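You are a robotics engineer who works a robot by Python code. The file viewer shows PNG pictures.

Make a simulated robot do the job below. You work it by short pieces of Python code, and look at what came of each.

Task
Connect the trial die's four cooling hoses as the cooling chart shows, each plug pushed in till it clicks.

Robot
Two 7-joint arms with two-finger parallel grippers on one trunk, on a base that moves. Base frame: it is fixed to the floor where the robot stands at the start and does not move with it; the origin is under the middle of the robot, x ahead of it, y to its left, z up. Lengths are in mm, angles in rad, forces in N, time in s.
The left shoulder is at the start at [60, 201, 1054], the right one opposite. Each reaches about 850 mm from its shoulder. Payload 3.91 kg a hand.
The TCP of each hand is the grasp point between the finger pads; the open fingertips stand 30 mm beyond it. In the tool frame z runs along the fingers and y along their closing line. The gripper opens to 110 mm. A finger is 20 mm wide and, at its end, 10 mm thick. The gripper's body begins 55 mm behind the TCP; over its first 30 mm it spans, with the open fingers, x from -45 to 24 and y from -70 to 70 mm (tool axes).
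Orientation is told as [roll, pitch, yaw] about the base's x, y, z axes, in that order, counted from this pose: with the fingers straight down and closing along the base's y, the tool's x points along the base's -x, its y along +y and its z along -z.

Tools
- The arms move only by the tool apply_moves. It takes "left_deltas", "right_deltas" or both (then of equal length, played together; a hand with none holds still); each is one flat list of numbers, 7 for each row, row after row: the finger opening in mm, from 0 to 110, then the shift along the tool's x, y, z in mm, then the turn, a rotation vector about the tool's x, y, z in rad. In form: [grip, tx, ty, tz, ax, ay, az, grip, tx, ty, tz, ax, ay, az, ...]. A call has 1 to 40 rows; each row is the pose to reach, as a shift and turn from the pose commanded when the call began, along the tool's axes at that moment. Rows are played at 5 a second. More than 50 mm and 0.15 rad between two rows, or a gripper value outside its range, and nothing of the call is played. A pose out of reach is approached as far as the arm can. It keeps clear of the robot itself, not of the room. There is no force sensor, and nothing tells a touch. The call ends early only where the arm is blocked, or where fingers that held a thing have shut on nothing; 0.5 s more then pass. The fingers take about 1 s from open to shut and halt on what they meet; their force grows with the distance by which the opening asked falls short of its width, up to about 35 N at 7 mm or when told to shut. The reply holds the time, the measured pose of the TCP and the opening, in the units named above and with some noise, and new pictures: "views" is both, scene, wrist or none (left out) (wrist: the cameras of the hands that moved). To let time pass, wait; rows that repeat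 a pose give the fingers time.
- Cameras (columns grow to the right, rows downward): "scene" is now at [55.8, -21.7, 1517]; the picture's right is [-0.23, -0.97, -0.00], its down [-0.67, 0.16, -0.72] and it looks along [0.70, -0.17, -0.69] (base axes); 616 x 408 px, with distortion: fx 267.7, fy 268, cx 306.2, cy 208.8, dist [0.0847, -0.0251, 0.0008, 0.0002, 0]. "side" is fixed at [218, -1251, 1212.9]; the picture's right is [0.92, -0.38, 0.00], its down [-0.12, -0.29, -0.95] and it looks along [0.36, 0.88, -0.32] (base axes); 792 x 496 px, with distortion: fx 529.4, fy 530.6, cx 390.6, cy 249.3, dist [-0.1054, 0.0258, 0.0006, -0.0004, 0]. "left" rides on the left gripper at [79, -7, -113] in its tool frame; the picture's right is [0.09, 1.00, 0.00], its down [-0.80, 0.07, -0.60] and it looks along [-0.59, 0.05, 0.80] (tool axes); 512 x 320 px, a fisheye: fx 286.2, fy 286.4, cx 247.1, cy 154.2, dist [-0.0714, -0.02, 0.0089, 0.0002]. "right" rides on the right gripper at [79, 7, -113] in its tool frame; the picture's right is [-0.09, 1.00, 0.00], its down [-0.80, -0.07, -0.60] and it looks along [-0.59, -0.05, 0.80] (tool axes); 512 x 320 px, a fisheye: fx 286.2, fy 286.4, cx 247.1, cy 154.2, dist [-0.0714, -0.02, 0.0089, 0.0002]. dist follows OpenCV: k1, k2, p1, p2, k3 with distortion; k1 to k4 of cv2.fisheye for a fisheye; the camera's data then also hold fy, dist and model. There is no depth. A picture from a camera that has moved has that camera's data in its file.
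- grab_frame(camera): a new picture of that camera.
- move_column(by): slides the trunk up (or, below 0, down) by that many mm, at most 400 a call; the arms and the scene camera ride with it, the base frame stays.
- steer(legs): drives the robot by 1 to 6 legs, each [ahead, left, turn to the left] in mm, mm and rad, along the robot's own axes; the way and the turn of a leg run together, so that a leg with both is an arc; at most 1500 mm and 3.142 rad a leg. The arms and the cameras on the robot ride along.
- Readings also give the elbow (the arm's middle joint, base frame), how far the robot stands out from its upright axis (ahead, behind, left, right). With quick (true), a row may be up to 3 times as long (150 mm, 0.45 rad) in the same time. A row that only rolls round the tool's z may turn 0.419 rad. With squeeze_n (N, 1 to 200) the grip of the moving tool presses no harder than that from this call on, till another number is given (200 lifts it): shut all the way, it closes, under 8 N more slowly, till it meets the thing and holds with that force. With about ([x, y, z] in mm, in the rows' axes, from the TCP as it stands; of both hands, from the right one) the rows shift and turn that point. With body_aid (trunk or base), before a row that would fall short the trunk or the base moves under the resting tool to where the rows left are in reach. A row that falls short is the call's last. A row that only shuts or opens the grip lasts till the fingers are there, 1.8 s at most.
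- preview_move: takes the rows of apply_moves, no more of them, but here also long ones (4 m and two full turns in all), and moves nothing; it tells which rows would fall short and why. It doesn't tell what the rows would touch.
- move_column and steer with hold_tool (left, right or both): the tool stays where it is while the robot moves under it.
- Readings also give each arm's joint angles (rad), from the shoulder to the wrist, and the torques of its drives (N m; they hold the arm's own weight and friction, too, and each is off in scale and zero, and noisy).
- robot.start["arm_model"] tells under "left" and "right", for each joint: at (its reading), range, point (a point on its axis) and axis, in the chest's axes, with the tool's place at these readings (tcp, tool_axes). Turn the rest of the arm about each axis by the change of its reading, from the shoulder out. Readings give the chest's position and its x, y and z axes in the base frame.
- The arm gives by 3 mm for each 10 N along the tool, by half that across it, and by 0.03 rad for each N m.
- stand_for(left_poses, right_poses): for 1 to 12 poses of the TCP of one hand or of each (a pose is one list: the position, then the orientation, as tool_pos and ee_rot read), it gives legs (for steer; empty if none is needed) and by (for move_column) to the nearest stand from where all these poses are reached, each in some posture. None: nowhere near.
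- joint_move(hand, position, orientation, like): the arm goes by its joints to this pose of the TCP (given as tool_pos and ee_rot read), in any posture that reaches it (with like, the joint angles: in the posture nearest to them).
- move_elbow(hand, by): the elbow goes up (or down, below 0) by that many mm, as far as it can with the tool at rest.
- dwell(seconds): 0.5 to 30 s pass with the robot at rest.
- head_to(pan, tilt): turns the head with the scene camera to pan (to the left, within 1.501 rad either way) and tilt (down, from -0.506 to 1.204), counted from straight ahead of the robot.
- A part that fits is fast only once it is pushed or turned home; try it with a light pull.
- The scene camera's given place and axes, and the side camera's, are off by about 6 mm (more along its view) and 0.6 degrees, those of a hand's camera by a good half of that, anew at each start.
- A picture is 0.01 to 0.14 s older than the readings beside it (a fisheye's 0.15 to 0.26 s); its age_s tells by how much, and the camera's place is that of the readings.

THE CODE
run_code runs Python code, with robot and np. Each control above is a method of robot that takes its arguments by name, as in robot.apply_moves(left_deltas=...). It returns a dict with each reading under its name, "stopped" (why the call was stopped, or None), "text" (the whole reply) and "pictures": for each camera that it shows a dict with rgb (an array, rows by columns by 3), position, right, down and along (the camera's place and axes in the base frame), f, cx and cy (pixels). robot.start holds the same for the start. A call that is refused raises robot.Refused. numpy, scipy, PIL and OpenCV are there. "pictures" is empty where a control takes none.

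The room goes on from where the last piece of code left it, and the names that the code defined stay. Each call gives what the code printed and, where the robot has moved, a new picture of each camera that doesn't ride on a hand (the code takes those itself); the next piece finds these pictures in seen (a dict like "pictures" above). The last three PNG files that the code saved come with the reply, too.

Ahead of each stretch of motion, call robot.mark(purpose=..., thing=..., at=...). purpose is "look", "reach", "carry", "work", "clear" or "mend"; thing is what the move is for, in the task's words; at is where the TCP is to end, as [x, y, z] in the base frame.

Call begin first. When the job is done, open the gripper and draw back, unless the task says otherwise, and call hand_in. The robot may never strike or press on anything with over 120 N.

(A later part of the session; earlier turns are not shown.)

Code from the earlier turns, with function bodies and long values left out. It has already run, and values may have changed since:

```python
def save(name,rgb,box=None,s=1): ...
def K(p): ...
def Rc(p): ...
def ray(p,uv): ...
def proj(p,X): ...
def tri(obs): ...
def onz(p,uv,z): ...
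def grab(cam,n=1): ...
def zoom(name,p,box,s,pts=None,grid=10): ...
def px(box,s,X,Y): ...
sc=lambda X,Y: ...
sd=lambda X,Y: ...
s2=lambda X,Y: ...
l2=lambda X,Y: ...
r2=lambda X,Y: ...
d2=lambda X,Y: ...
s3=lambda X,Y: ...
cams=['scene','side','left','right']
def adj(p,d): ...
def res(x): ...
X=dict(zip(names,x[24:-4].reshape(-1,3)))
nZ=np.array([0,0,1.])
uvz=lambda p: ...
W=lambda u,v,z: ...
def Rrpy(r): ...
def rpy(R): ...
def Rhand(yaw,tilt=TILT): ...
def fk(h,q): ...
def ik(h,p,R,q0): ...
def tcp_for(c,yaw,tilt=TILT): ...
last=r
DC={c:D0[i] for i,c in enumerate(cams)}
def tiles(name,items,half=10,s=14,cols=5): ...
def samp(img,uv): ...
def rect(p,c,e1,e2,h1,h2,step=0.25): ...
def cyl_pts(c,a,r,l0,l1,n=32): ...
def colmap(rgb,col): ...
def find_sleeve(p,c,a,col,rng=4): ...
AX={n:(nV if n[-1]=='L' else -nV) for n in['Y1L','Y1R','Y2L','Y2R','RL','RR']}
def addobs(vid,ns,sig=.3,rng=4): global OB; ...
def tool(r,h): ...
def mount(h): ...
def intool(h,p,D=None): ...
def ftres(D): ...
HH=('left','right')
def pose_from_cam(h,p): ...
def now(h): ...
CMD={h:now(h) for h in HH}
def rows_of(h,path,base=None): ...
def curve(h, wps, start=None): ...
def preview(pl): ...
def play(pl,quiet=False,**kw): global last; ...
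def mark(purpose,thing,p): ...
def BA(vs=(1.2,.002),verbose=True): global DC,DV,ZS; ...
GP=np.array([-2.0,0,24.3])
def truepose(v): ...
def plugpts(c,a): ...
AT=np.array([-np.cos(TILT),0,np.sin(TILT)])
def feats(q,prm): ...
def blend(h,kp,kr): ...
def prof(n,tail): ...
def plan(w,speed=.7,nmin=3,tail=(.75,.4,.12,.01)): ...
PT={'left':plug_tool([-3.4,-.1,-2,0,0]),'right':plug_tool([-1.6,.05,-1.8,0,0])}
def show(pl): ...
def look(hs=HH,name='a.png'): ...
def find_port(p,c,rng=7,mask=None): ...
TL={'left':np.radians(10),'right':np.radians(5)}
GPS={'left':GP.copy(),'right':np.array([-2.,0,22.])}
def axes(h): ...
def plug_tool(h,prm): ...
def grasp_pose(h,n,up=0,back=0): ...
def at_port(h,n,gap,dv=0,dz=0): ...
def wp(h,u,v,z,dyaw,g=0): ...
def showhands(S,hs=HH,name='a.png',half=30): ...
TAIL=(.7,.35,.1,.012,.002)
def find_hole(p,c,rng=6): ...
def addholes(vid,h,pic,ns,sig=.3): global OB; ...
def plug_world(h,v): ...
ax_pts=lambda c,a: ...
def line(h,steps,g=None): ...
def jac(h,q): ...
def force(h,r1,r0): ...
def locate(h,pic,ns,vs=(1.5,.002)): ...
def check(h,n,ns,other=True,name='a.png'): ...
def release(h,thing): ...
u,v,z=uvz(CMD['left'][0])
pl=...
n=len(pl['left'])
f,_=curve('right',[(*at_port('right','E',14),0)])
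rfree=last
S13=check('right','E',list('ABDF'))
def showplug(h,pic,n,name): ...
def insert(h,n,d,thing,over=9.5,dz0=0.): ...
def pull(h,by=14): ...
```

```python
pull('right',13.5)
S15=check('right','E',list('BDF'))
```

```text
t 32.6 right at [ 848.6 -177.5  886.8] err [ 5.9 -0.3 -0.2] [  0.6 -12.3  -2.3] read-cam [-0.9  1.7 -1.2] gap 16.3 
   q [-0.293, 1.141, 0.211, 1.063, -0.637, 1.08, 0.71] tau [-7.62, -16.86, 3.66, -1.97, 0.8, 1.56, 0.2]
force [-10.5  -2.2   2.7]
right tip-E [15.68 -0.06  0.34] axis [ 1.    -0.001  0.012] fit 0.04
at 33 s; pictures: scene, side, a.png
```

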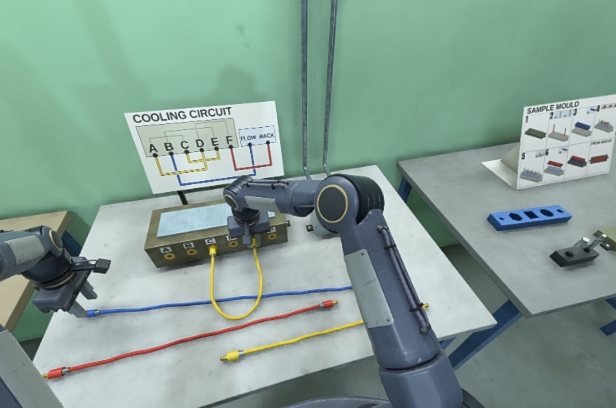

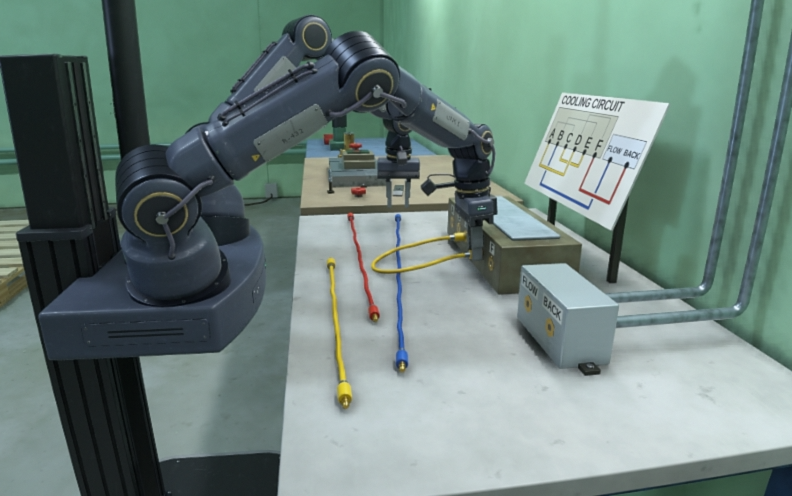

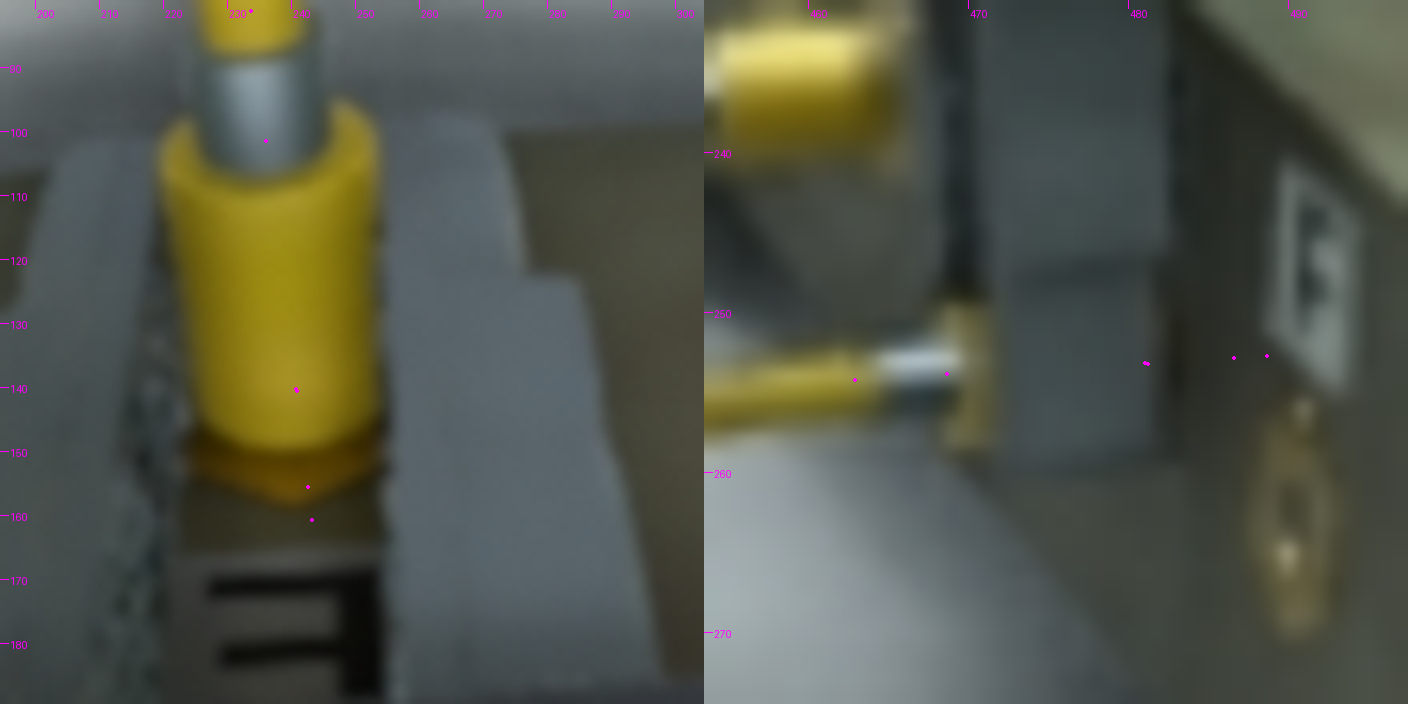

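```python
r=release('right','first yellow cooling hose, plug in port E')
GPS['right']=np.array([-3.,0,21.5]); PT['right']=plug_tool('right',[0]*5)
blend('right',.4,.3)
u,v,z=uvz(CMD['right'][0])
pl=plan({'right':[wp('right',u-12,v-2,z+32,-2,36),wp('right',755,-320,945,-44,36),(*grasp_pose('right','BR',45,10),36)]},speed=.75,tail=TAIL)
show(pl); preview(pl)
mark('reach','plugs of the blue cooling hose',grasp_pose('right','BR')[0])
r=play(pl)
S16={c:grab(c,4) for c in cams}
cL,i1=showplug('left',S16['left'],'BL',None); cR,i2=showplug('right',S16['right'],'BR',None); save('a.png',np.vstack([i1,i2]))
print(uvz(now('left')[0]-CMD['left'][0]))
```

```text
t 33.5 right at [ 842.4 -176.4  885.2] err [-0.2  0.8 -1.8] [ 1.8 -2.7 -1.5] read-cam [-0.4 -0.2  0.5] gap 35.7 
   q [-0.293, 1.136, 0.213, 1.075, -0.634, 1.082, 0.714] tau [-6.09, -16.89, 3.3, -5.43, -0.05, -0.02, 0.05]
r [ 837. -177.  904.] -1 g36  
r [ 826. -181.  921.] -3 g36  
r [ 814. -193.  929.] -8 g36  
r [ 802. -214.  935.] -14 g36  
r [ 790. -240.  940.] -21 g36  
r [ 779. -268.  943.] -29 g36  
r [ 767. -296.  944.] -37 g36  
r [ 755. -320.  945.] -44 g36  
r [ 742. -342.  944.] -51 g36  
r [ 730. -363.  942.] -57 g36  
r [ 717. -384.  938.] -64 g36  
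r [ 704. -405.  933.] -71 g36  
r [ 691. -425.  926.] -77 g36  
r [ 678. -446.  918.] -84 g36  
r [ 664. -466.  908.] -91 g36  
r [ 655. -480.  900.] -95 g36  
r [ 650. -487.  896.] -98 g36  
r [ 649. -489.  895.] -98 g36  
r [ 648. -489.  895.] -99 g36  
r [ 648. -489.  895.] -99 g36  
20 rows: every row is in reach
t 38.3 right at [ 649.2 -489.4  896.1] err [ 0.8 -0.5  1. ] [-1.9 -1.2  1.7] read-cam [-0.7 -0.2 -1.3] gap 35.7 
   q [-0.059, 0.456, -0.279, 1.99, -0.497, 0.696, 1.908] tau [-3.92, -9.21, 1.4, -3.76, -0.19, -0.06, 0.09]
BL seen [757.8 249.6 828.9] diff [-0.1  2.2  0. ]
BR seen [ 645.3 -505.   828.9] diff [-0.9 -1.4  0. ]
[-1.068  1.545 -1.408]
at 38 s; pictures: scene, side, a.png
```

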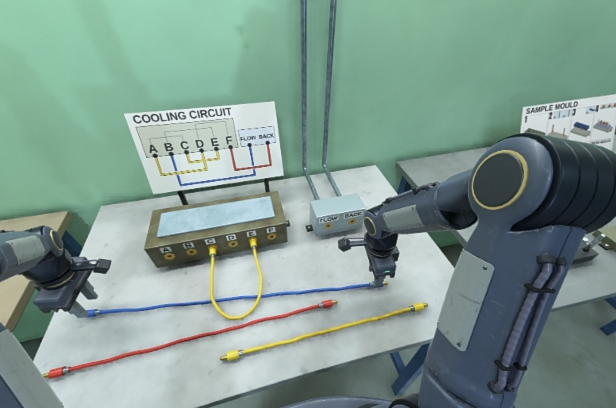

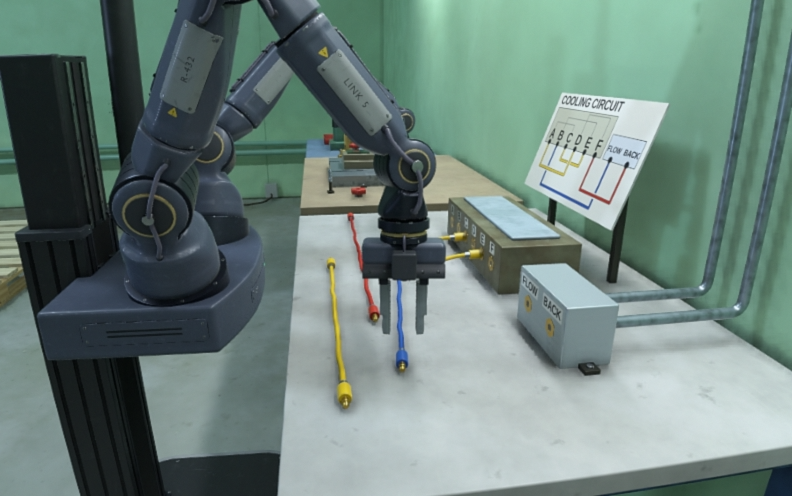

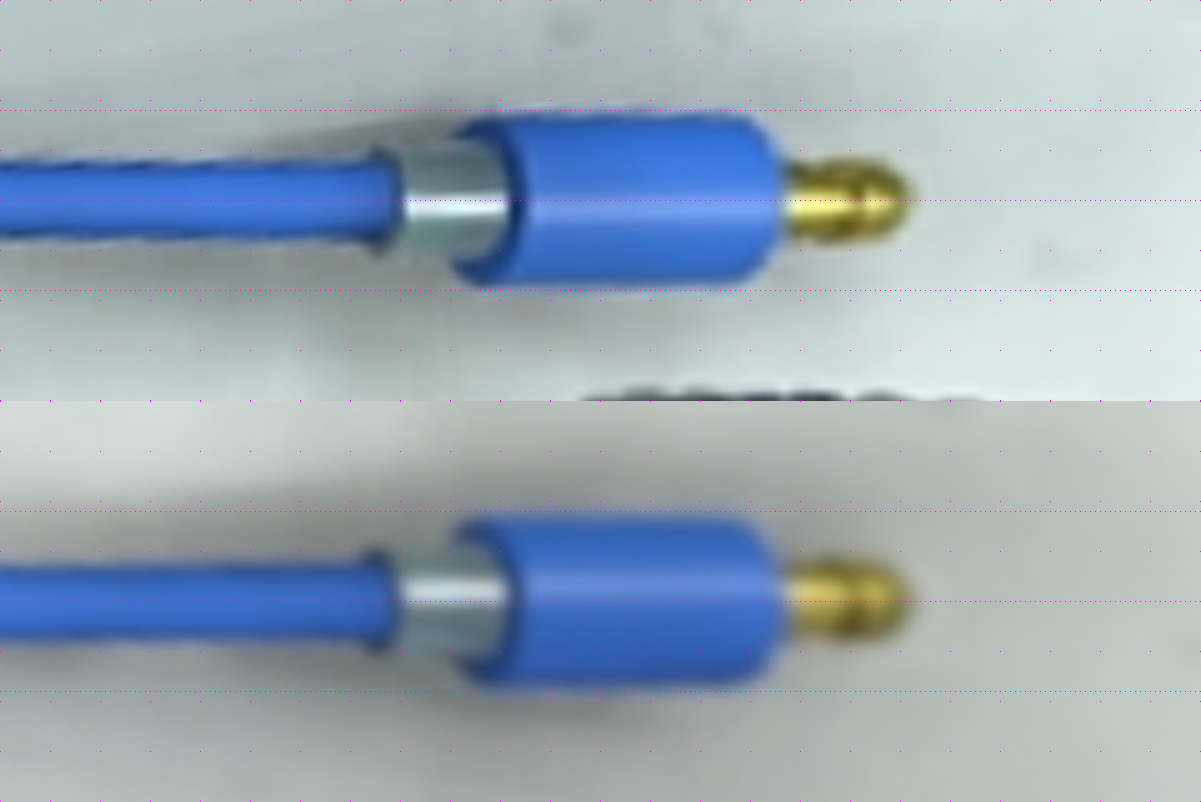

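```python
GPS['left']=np.array([-2.5,0,21.7]); GPS['right']=np.array([-2.5,0,21.7])
for h in HH: PT[h]=plug_tool(h,[0]*5); blend(h,.85,.3)
X['BLb']=cL; X['BRb']=cR; AX['BLb']=AX['BL']; AX['BRb']=AX['BR']
def descend(d):
    pl={}
    for h,n in d.items():
        f,_=curve(h,[(*grasp_pose(h,n),36)]); pl[h]=[f(t) for t in(.15,.48,.78,.94,.99,1)]
    return play(pl)
descend({'left':'BLb','right':'BRb'})
S17={c:grab(c,4) for c in('left','right','side')}; showhands(S17)
```

```text
t 39.8 left at [756.4 245.2 853.4] err [-0.8 -0.1  3. ] [-0.6  1.7 -2. ] read-cam [ 1.5 -0.4 -2.5] gap 35.5 
   q [0.173, 0.778, -0.408, 1.422, -0.148, 0.782, 1.073] tau [-4.49, -15.42, -0.36, -3.82, 0.0, -0.03, 0.02]
t 39.8 right at [ 644.9 -499.5  849.8] err [-1.   1.2 -0.6] [-1.1 -2.8  1.7] read-cam [2.3 0.4 1. ] gap 35.7 
   q [-0.005, 0.564, -0.307, 2.002, -0.515, 0.553, 1.902] tau [-2.54, -8.28, 0.61, -2.48, -0.14, 0.01, 0.02]
at 40 s; pictures: scene, side, a.png, b.png
```

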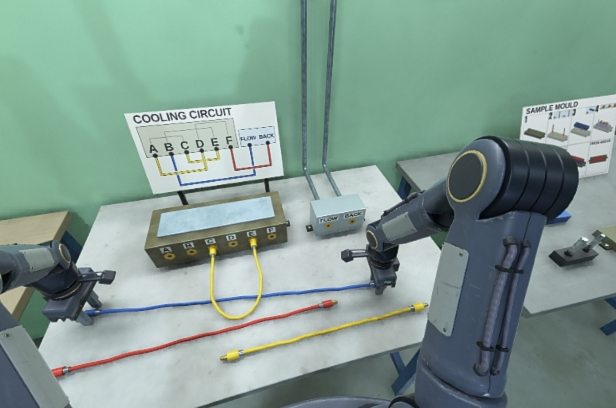

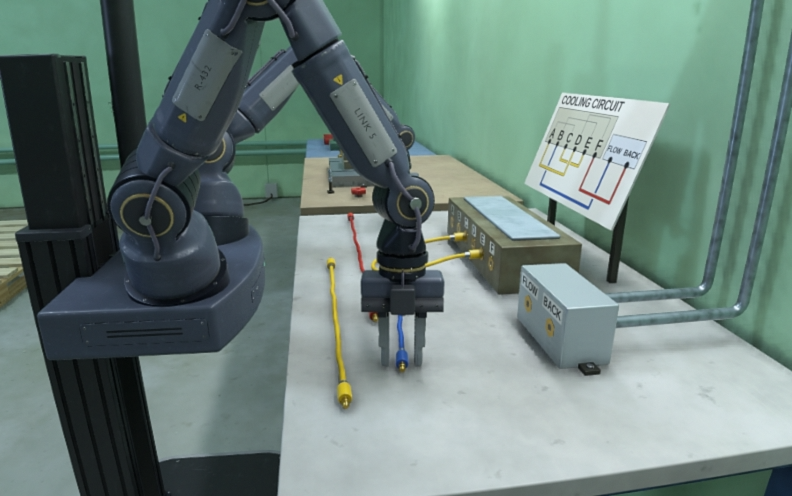

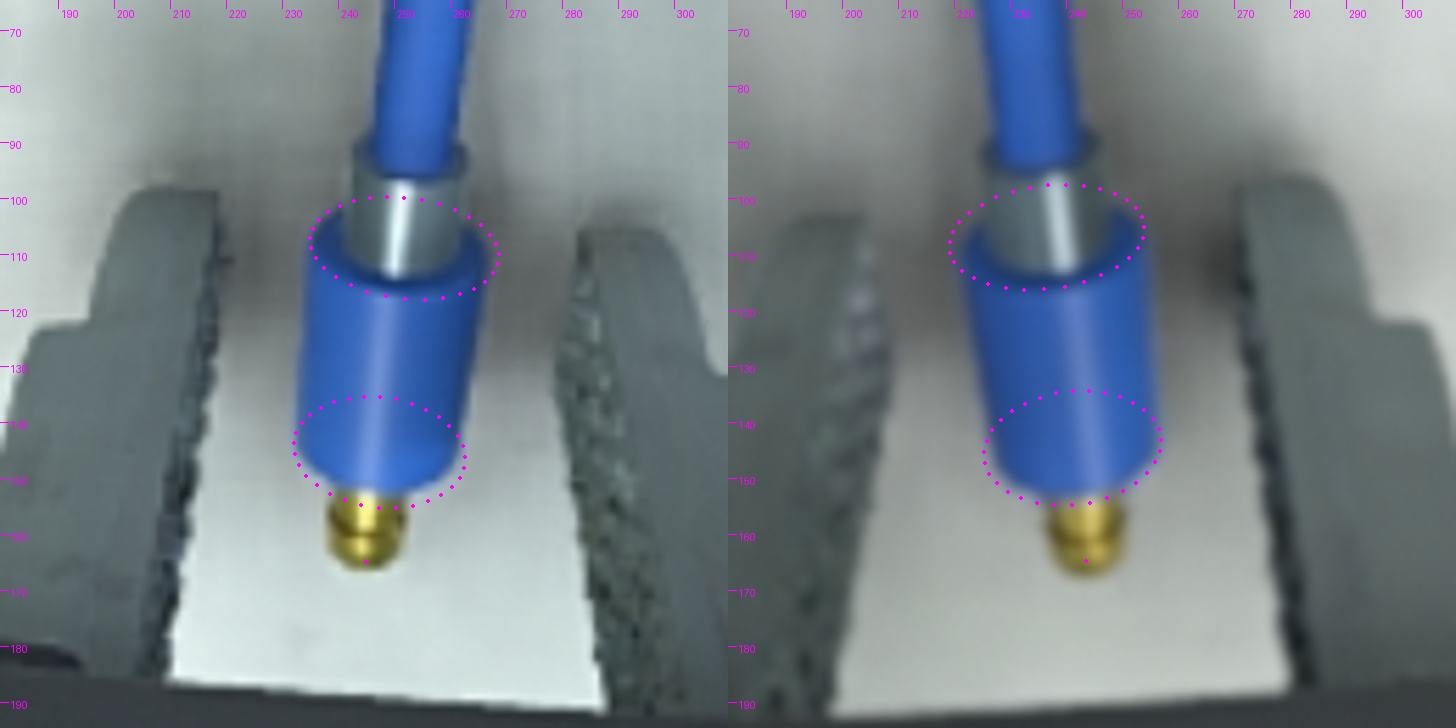

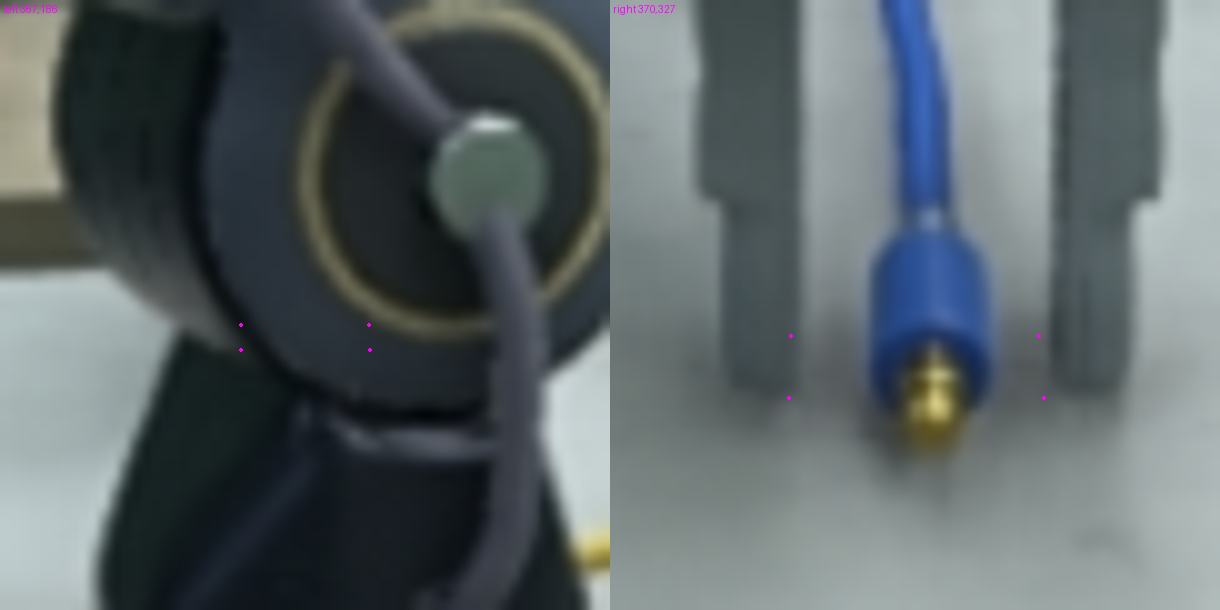

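```python
def close(d):
    pl={}
    for h,s in d.items():
        p=CMD[h][0]+W(*s); pl[h]=[(0,p,CMD[h][1])] if not any(np.any(v) for v in d.values()) else [(30,p,CMD[h][1]),(0,p,CMD[h][1])]
    return play(pl)
close({'left':(0,0,-1.3),'right':(0,0,0)})
S18={c:grab(c,4) for c in('left','right','side')}; showhands(S18)
```

```text
t 40.7 left at [756.6 244.8 853.3] err [-0.6 -0.5  4.3] [-1.5  0.1 -2.2] read-cam [ 1.4 -0.3 -2.4] gap 16.7 
   q [0.173, 0.778, -0.407, 1.421, -0.147, 0.782, 1.073] tau [-4.15, -13.91, -0.47, -2.78, -0.01, 0.17, 0.01]
t 40.7 right at [ 644.4 -501.3  851.4] err [-1.6 -0.7  1. ] [ 0.6  0.6 -0.2] read-cam [ 0.4  1.8 -1.2] gap 16.4 
   q [-0.002, 0.564, -0.305, 2.0, -0.513, 0.559, 1.899] tau [-3.76, -9.0, 0.76, -3.49, -0.26, -0.45, 0.1]
at 41 s; pictures: scene, side, a.png, b.png
```

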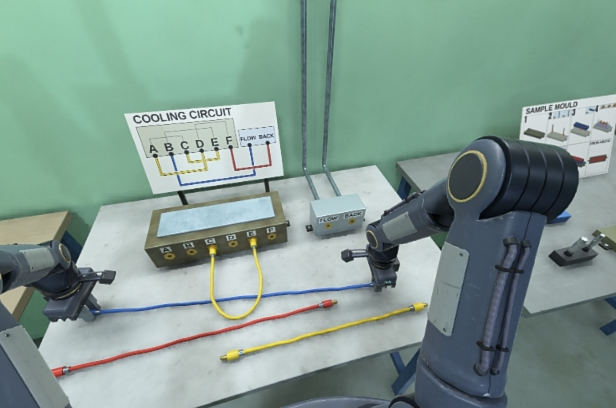

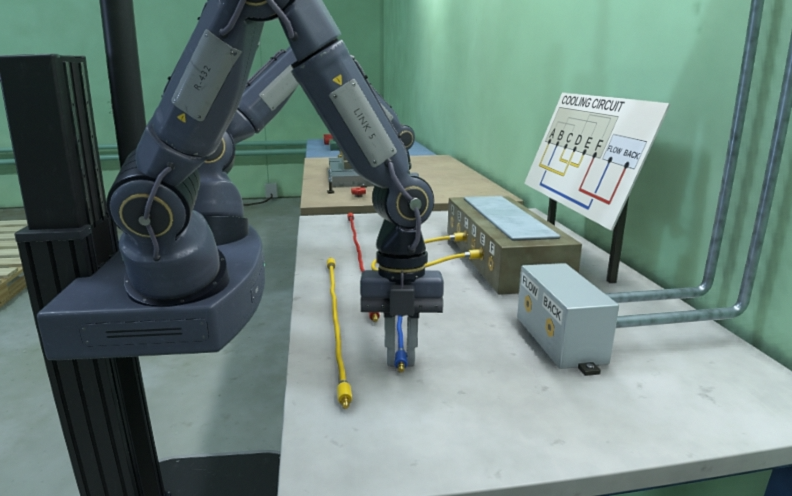

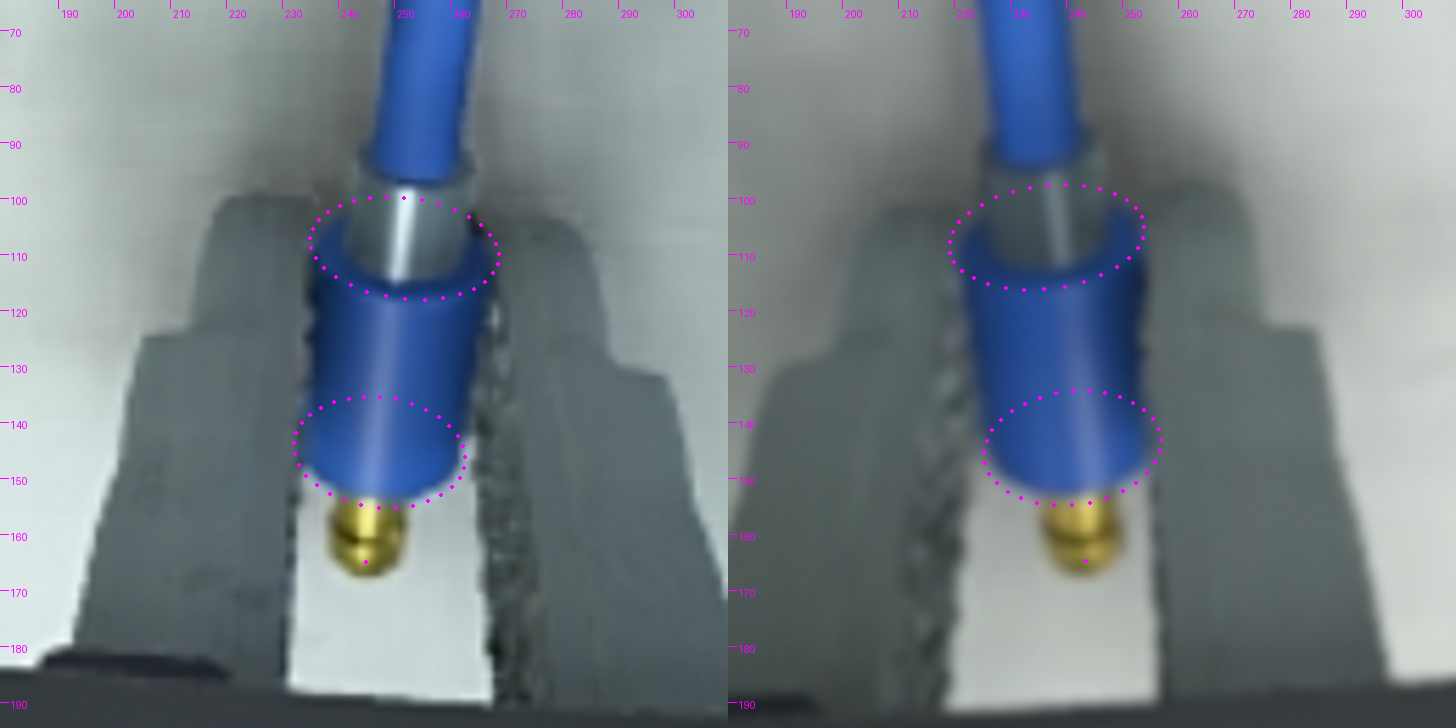

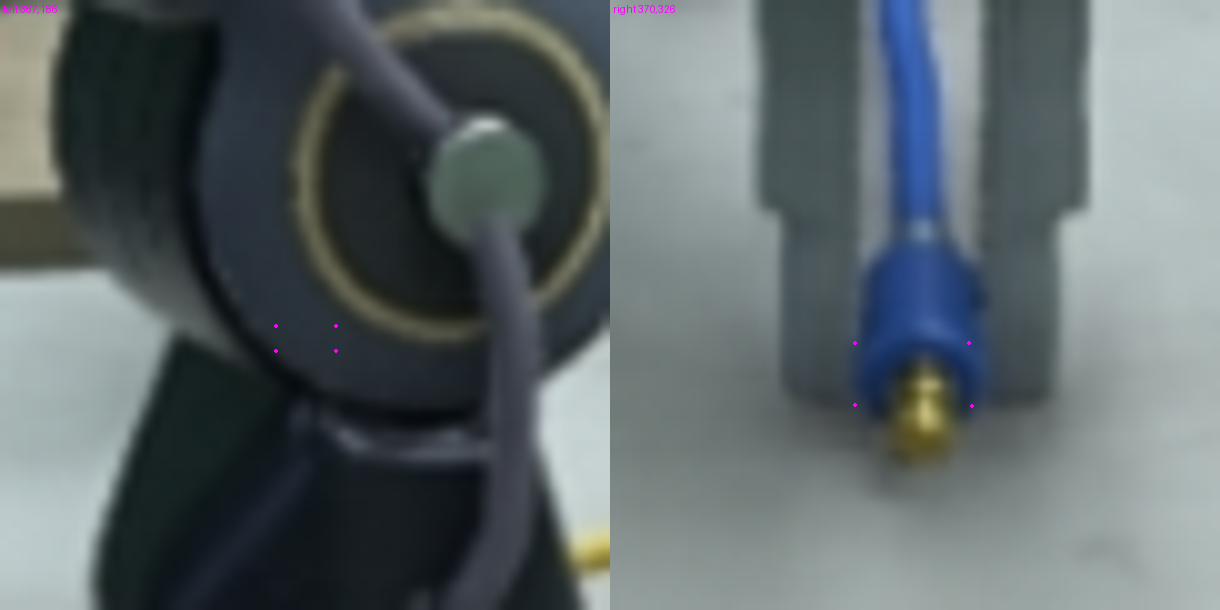

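```python
PT['left']=plug_tool('left',[.5,-.05,-.7,0,0]); PT['right']=plug_tool('right',[.4,-.15,-.7,0,0])
pl=plan({'left':[wp('left',756,236,866,73),wp('left',772,160,884,41),(*at_port('left','B',14),0)],
         'right':[wp('right',651,-496,868,-89),wp('right',712,-474,892,-49),(*at_port('right','FLOW',14),0)]},speed=.55,tail=TAIL)
print([round(np.linalg.norm((CMD['left'][0]+CMD['left'][1]@(GP-25*AT))-(CMD['right'][0]+CMD['right'][1]@(GP-25*AT))))])
show(pl); preview(pl)
```

```text
[713]
l [757. 244. 854.] 79 g0  r [ 647. -500.  856.] -96 g0  ends 710
l [756. 239. 862.] 76 g0  r [ 649. -497.  865.] -91 g0  ends 703
l [756. 232. 868.] 71 g0  r [ 654. -494.  872.] -85 g0  ends 693
l [757. 223. 873.] 66 g0  r [ 661. -491.  877.] -79 g0  ends 681
l [759. 213. 876.] 61 g0  r [ 669. -488.  882.] -73 g0  ends 668
l [762. 200. 879.] 56 g0  r [ 679. -485.  886.] -67 g0  ends 654
l [765. 187. 882.] 51 g0  r [ 690. -482.  889.] -61 g0  ends 639
l [769. 173. 883.] 46 g0  r [ 701. -478.  891.] -55 g0  ends 623
l [772. 159. 884.] 41 g0  r [ 712. -474.  892.] -49 g0  ends 607
l [776. 144. 884.] 36 g0  r [ 723. -470.  892.] -43 g0  ends 589
l [780. 128. 885.] 31 g0  r [ 734. -464.  892.] -37 g0  ends 571
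l [785. 110. 885.] 26 g0  r [ 746. -459.  892.] -31 g0  ends 551
l [790.  91. 885.] 21 g0  r [ 758. -453.  891.] -25 g0  ends 529
l [796.  72. 885.] 16 g0  r [ 771. -446.  891.] -19 g0  ends 506
l [802.  51. 885.] 11 g0  r [ 785. -439.  889.] -13 g0  ends 482
l [808.  30. 886.] 6 g0  r [ 799. -432.  888.] -7 g0  ends 457
l [813.  14. 886.] 2 g0  r [ 809. -427.  887.] -3 g0  ends 439
l [815.   6. 886.] 1 g0  r [ 814. -424.  886.] -1 g0  ends 430
l [816.   4. 886.] 0 g0  r [ 815. -423.  886.] -0 g0  ends 427
l [816.   3. 886.] 0 g0  r [ 815. -423.  885.] -0 g0  ends 427
l [816.   3. 886.] 0 g0  r [ 815. -423.  885.] 0 g0  ends 427
21 rows: every row is in reach
at 41 s; pictures: scene, side
```

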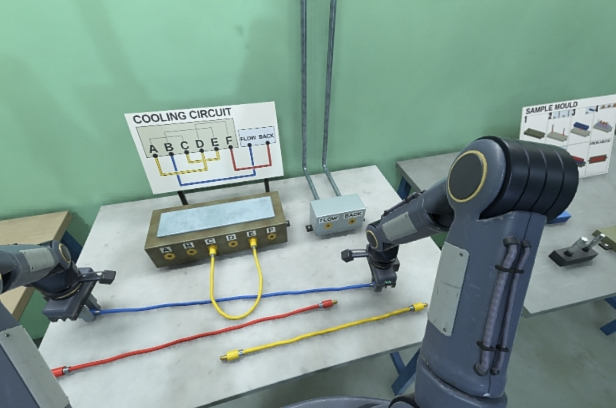

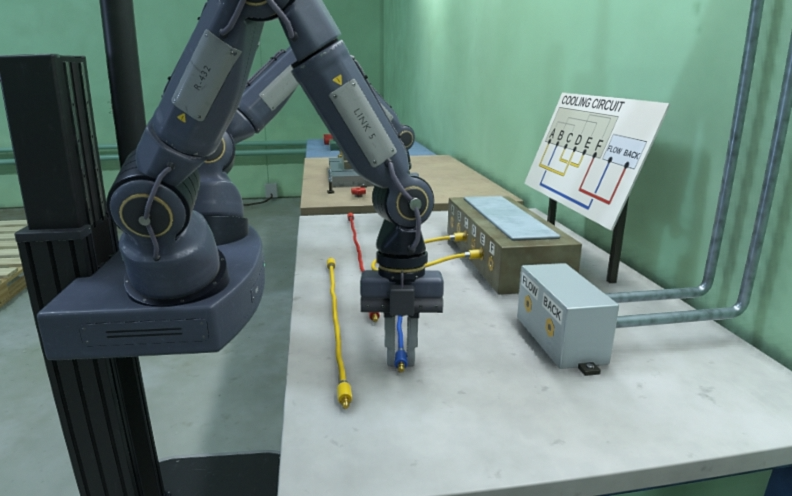

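```python
pl=plan({'left':[wp('left',758,234,880,75),wp('left',790,165,975,46),wp('left',806,45,975,12),(*at_port('left','B',14),0)],
         'right':[wp('right',657,-495,882,-89),wp('right',755,-470,975,-50),wp('right',800,-432,975,-13),(*at_port('right','FLOW',14),0)]},speed=.65,tail=TAIL)
show(pl); preview(pl)
mark('carry','blue cooling hose, plugs to port B and FLOW',pl['left'][-1][1])
r=play(pl); rfree=last
SL_=check('left','B',list('ADF'),name='a.png'); SR_=check('right','FLOW',['F','FLOW','BACK'],name='b.png')
save('c.png',np.vstack([SL_[h]['rgb'][:220] for h in HH]),None,3)
```

```text
l [757. 241. 861.] 79 g0  r [ 649. -499.  860.] -96 g0  ends 707
l [758. 233. 883.] 74 g0  r [ 655. -496.  879.] -90 g0  ends 694
l [762. 220. 909.] 68 g0  r [ 668. -491.  900.] -83 g0  ends 678
l [770. 207. 935.] 62 g0  r [ 686. -487.  923.] -76 g0  ends 660
l [779. 192. 957.] 56 g0  r [ 707. -483.  944.] -69 g0  ends 642
l [786. 176. 972.] 50 g0  r [ 728. -479.  962.] -62 g0  ends 623
l [791. 160. 975.] 44 g0  r [ 746. -474.  973.] -55 g0  ends 603
l [795. 139. 975.] 38 g0  r [ 759. -468.  975.] -48 g0  ends 580
l [797. 117. 975.] 31 g0  r [ 769. -461.  975.] -41 g0  ends 554
l [800.  94. 975.] 25 g0  r [ 778. -453.  975.] -33 g0  ends 527
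l [802.  71. 975.] 19 g0  r [ 786. -445.  975.] -26 g0  ends 500
l [805.  51. 975.] 14 g0  r [ 793. -438.  975.] -19 g0  ends 477
l [808.  34. 968.] 9 g0  r [ 800. -432.  975.] -13 g0  ends 458
l [812.  19. 936.] 5 g0  r [ 808. -427.  947.] -7 g0  ends 442
l [814.   9. 906.] 2 g0  r [ 812. -425.  911.] -3 g0  ends 433
l [816.   5. 890.] 0 g0  r [ 815. -424.  892.] -1 g0  ends 428
l [816.   4. 886.] 0 g0  r [ 815. -423.  886.] -0 g0  ends 427
l [816.   3. 886.] 0 g0  r [ 815. -423.  886.] -0 g0  ends 427
l [816.   3. 886.] 0 g0  r [ 815. -423.  885.] 0 g0  ends 427
19 rows: every row is in reach
t 45.3 left at [815.6   3.4 887.2] err [-0.4  0.   1.7] [ 1.7 -0.2  5.2] read-cam [-1.2 -1.3 -1.1] gap 16.7 
   q [-0.094, 0.819, -0.086, 1.443, -0.398, 0.838, 0.293] tau [-5.53, -16.54, 1.58, -3.72, 0.14, 0.04, 0.07]
t 45.3 right at [ 815.4 -423.7  883.5] err [-0.1 -0.4 -2. ] [-1.8 -1.1 -3.1] read-cam [ 0.3  1.6 -0. ] gap 16.4 
   q [0.143, 0.81, 0.18, 1.431, -0.627, 0.901, 0.351] tau [-5.88, -15.6, 3.44, -4.69, -0.07, -0.11, 0.05]
left tip-B [-14.84  -0.89   1.84] axis [1.    0.004 0.   ] fit 0.07
right tip-FLOW [-13.51   1.54  -0.6 ] axis [ 1.    -0.003  0.001] fit 0.4
at 45 s; pictures: scene, side, a.png, b.png, c.png
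```

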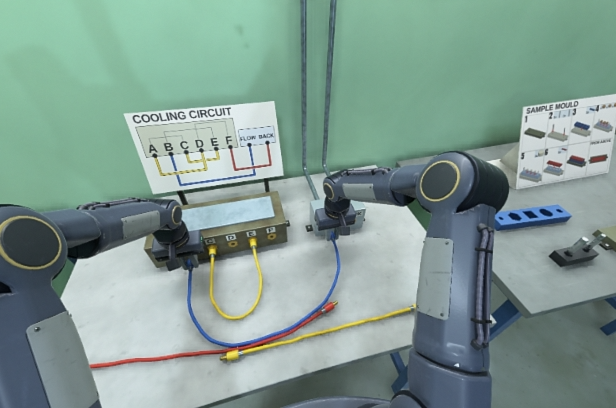

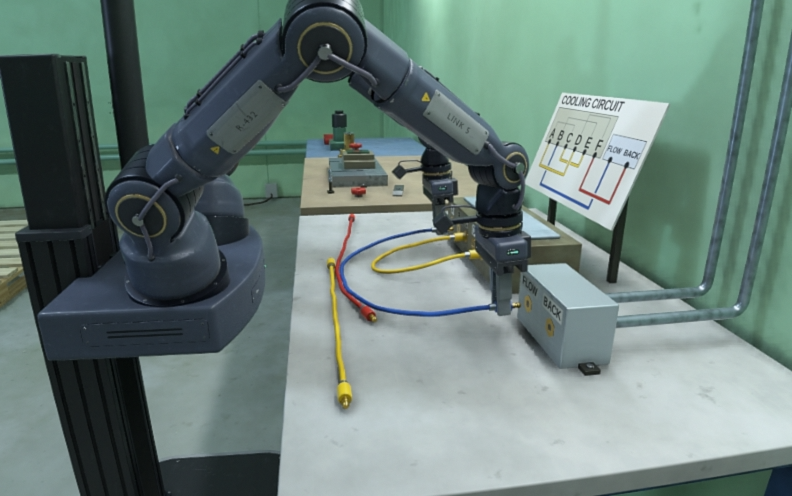

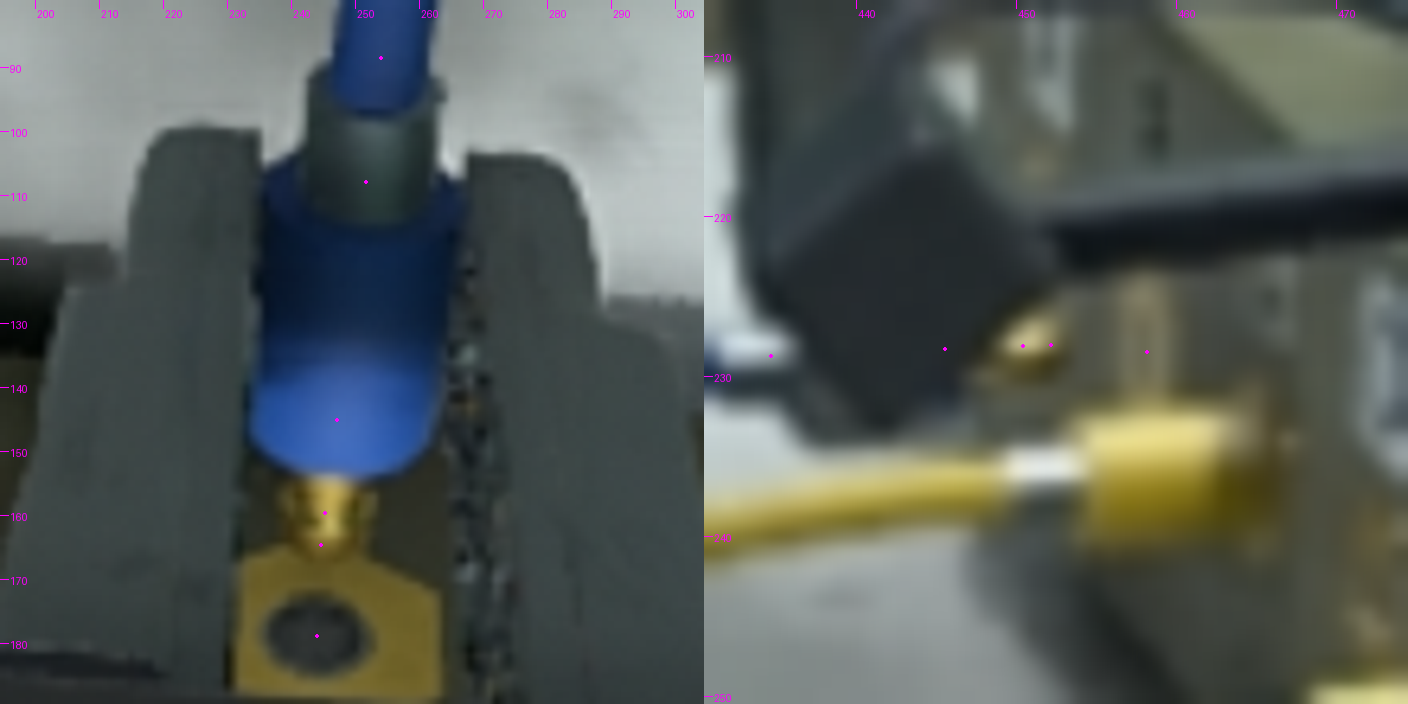

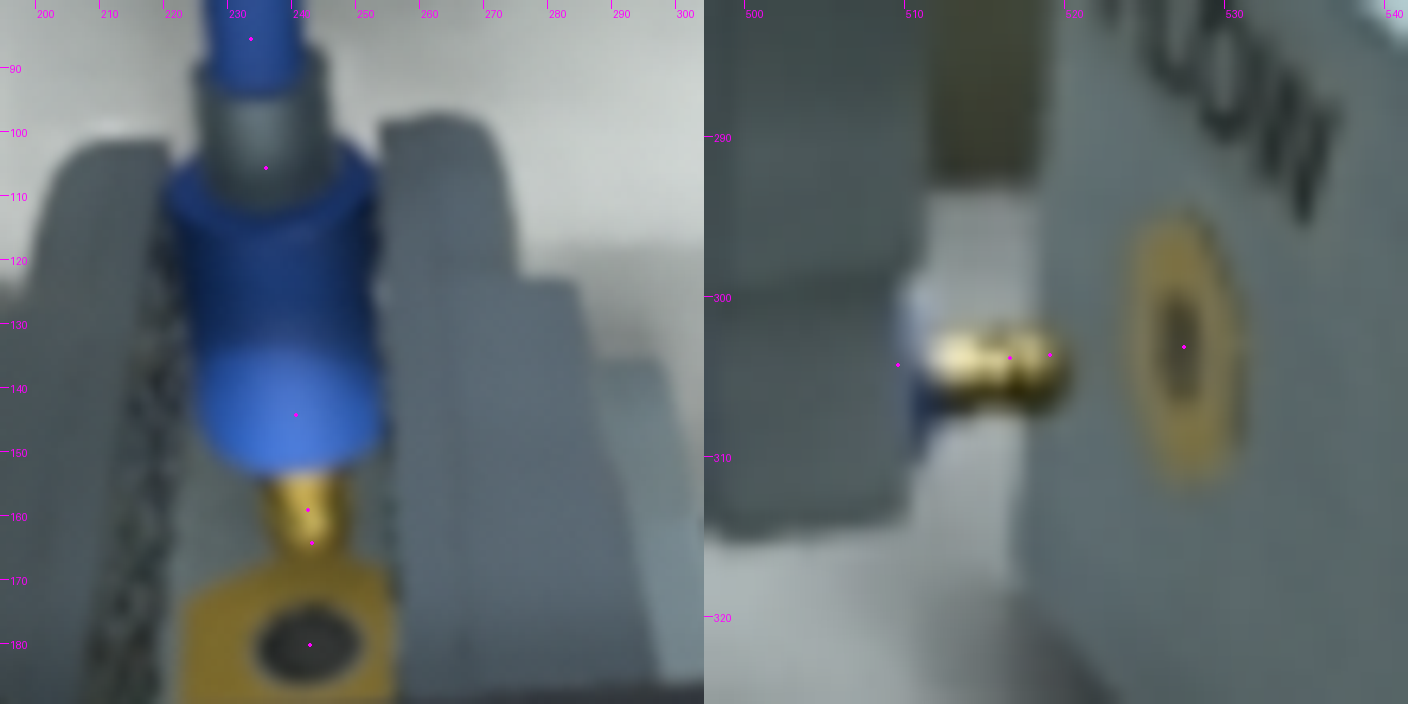

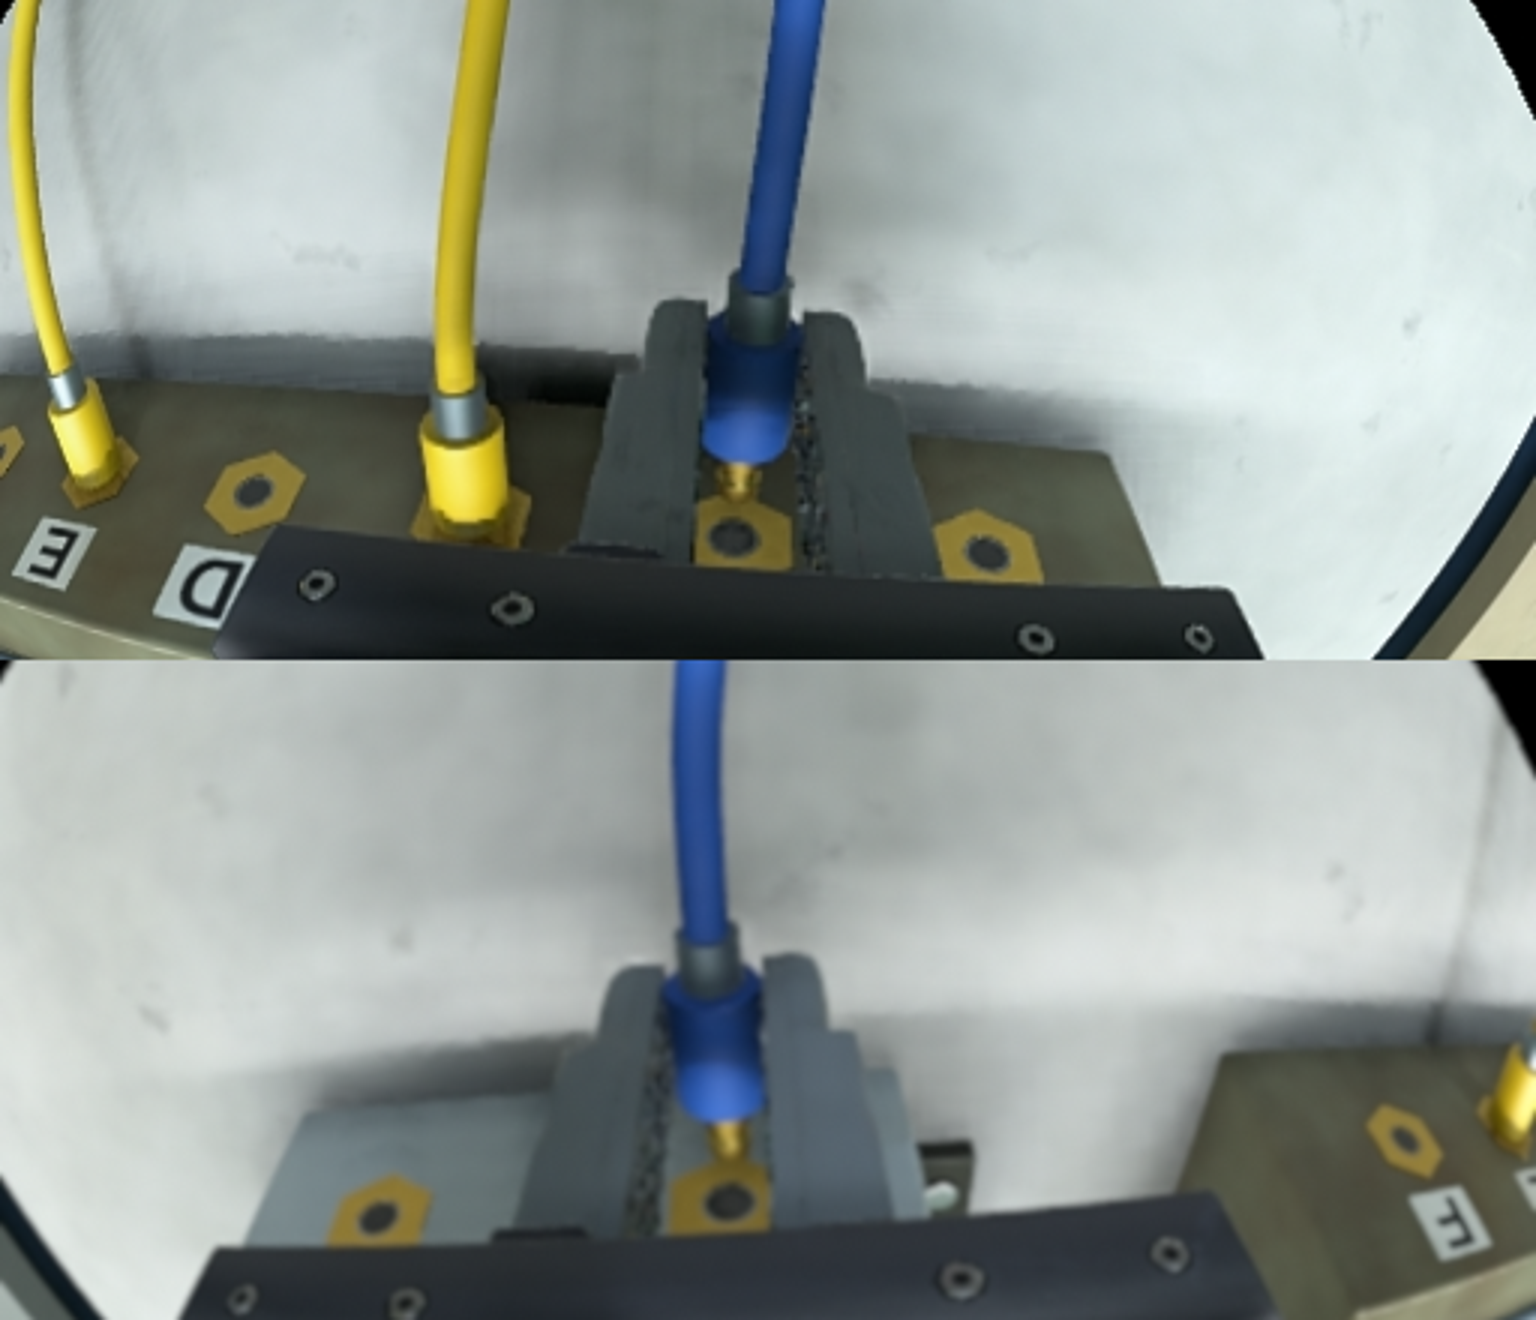

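```python
def insert2(ds,thing,over=9.5):
    pl={}
    for h,(n,d) in ds.items():
        gap=-d[0]; dv=-d[1]; dz=-d[2]; tot=gap+15.4+over
        us=[gap*.25,gap*.7,gap+1,gap+5.5,gap+10,gap+14.5,gap+18.5,tot-2.5,tot-.5,tot]
        pl[h]=line(h,[(u,dv*a,dz*a) for u,a in zip(us,[.6]+[1]*9)])
    h=list(ds)[0]; mark('work',thing,at_port(h,ds[h][0],-15)[0])
    r=play(pl)
    for h in ds: print('force',h,force(h,r,rfree))
def pull2(hs,by=13.5):
    r=play({h:line(h,[(-by*a,0,0) for a in(.35,.72,.95,1)]) for h in hs})
    for h in hs: print('force',h,force(h,r,rfree))
insert2({'left':('B',(-14.3,-.8,1.3)),'right':('FLOW',(-12.5,1.5,-1.1))},'blue cooling hose, plugs into port B and FLOW',over=10.5)
_=check('left','B',list('AD'),name='a.png'); _=check('right','FLOW',['F','BACK'],name='b.png')
```

```text
t 47.6 left at [846.5   4.2 885.9] err [-9.7  0.   1.7] [ 4.4 23.1  4.6] read-cam [ 0.1 -0.3 -0. ] gap 16.7 
   q [-0.073, 0.92, -0.068, 1.248, -0.374, 0.955, 0.244] tau [-6.7, -17.57, 2.36, -10.43, -0.56, -4.27, -0.06]
t 47.6 right at [ 845.3 -425.3  886.5] err [-8.5 -0.5 -0.1] [-4.4 18.2 -4.3] read-cam [-0.1  0.8 -0.2] gap 16.4 
   q [0.136, 0.902, 0.187, 1.243, -0.6, 1.009, 0.29] tau [-7.0, -17.18, 4.34, -11.14, -1.12, -4.17, 0.02]
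force left [21.5 -1.5 -4.3]
force right [20.8 -0.3 -3. ]
left tip-B [14.62 -0.27  0.81] axis [ 1.     0.005 -0.023] fit 0.05
right tip-FLOW [14.73 -0.54  0.94] axis [ 1.    -0.004 -0.018] fit 0.04
at 48 s; pictures: scene, side, a.png, b.png
```

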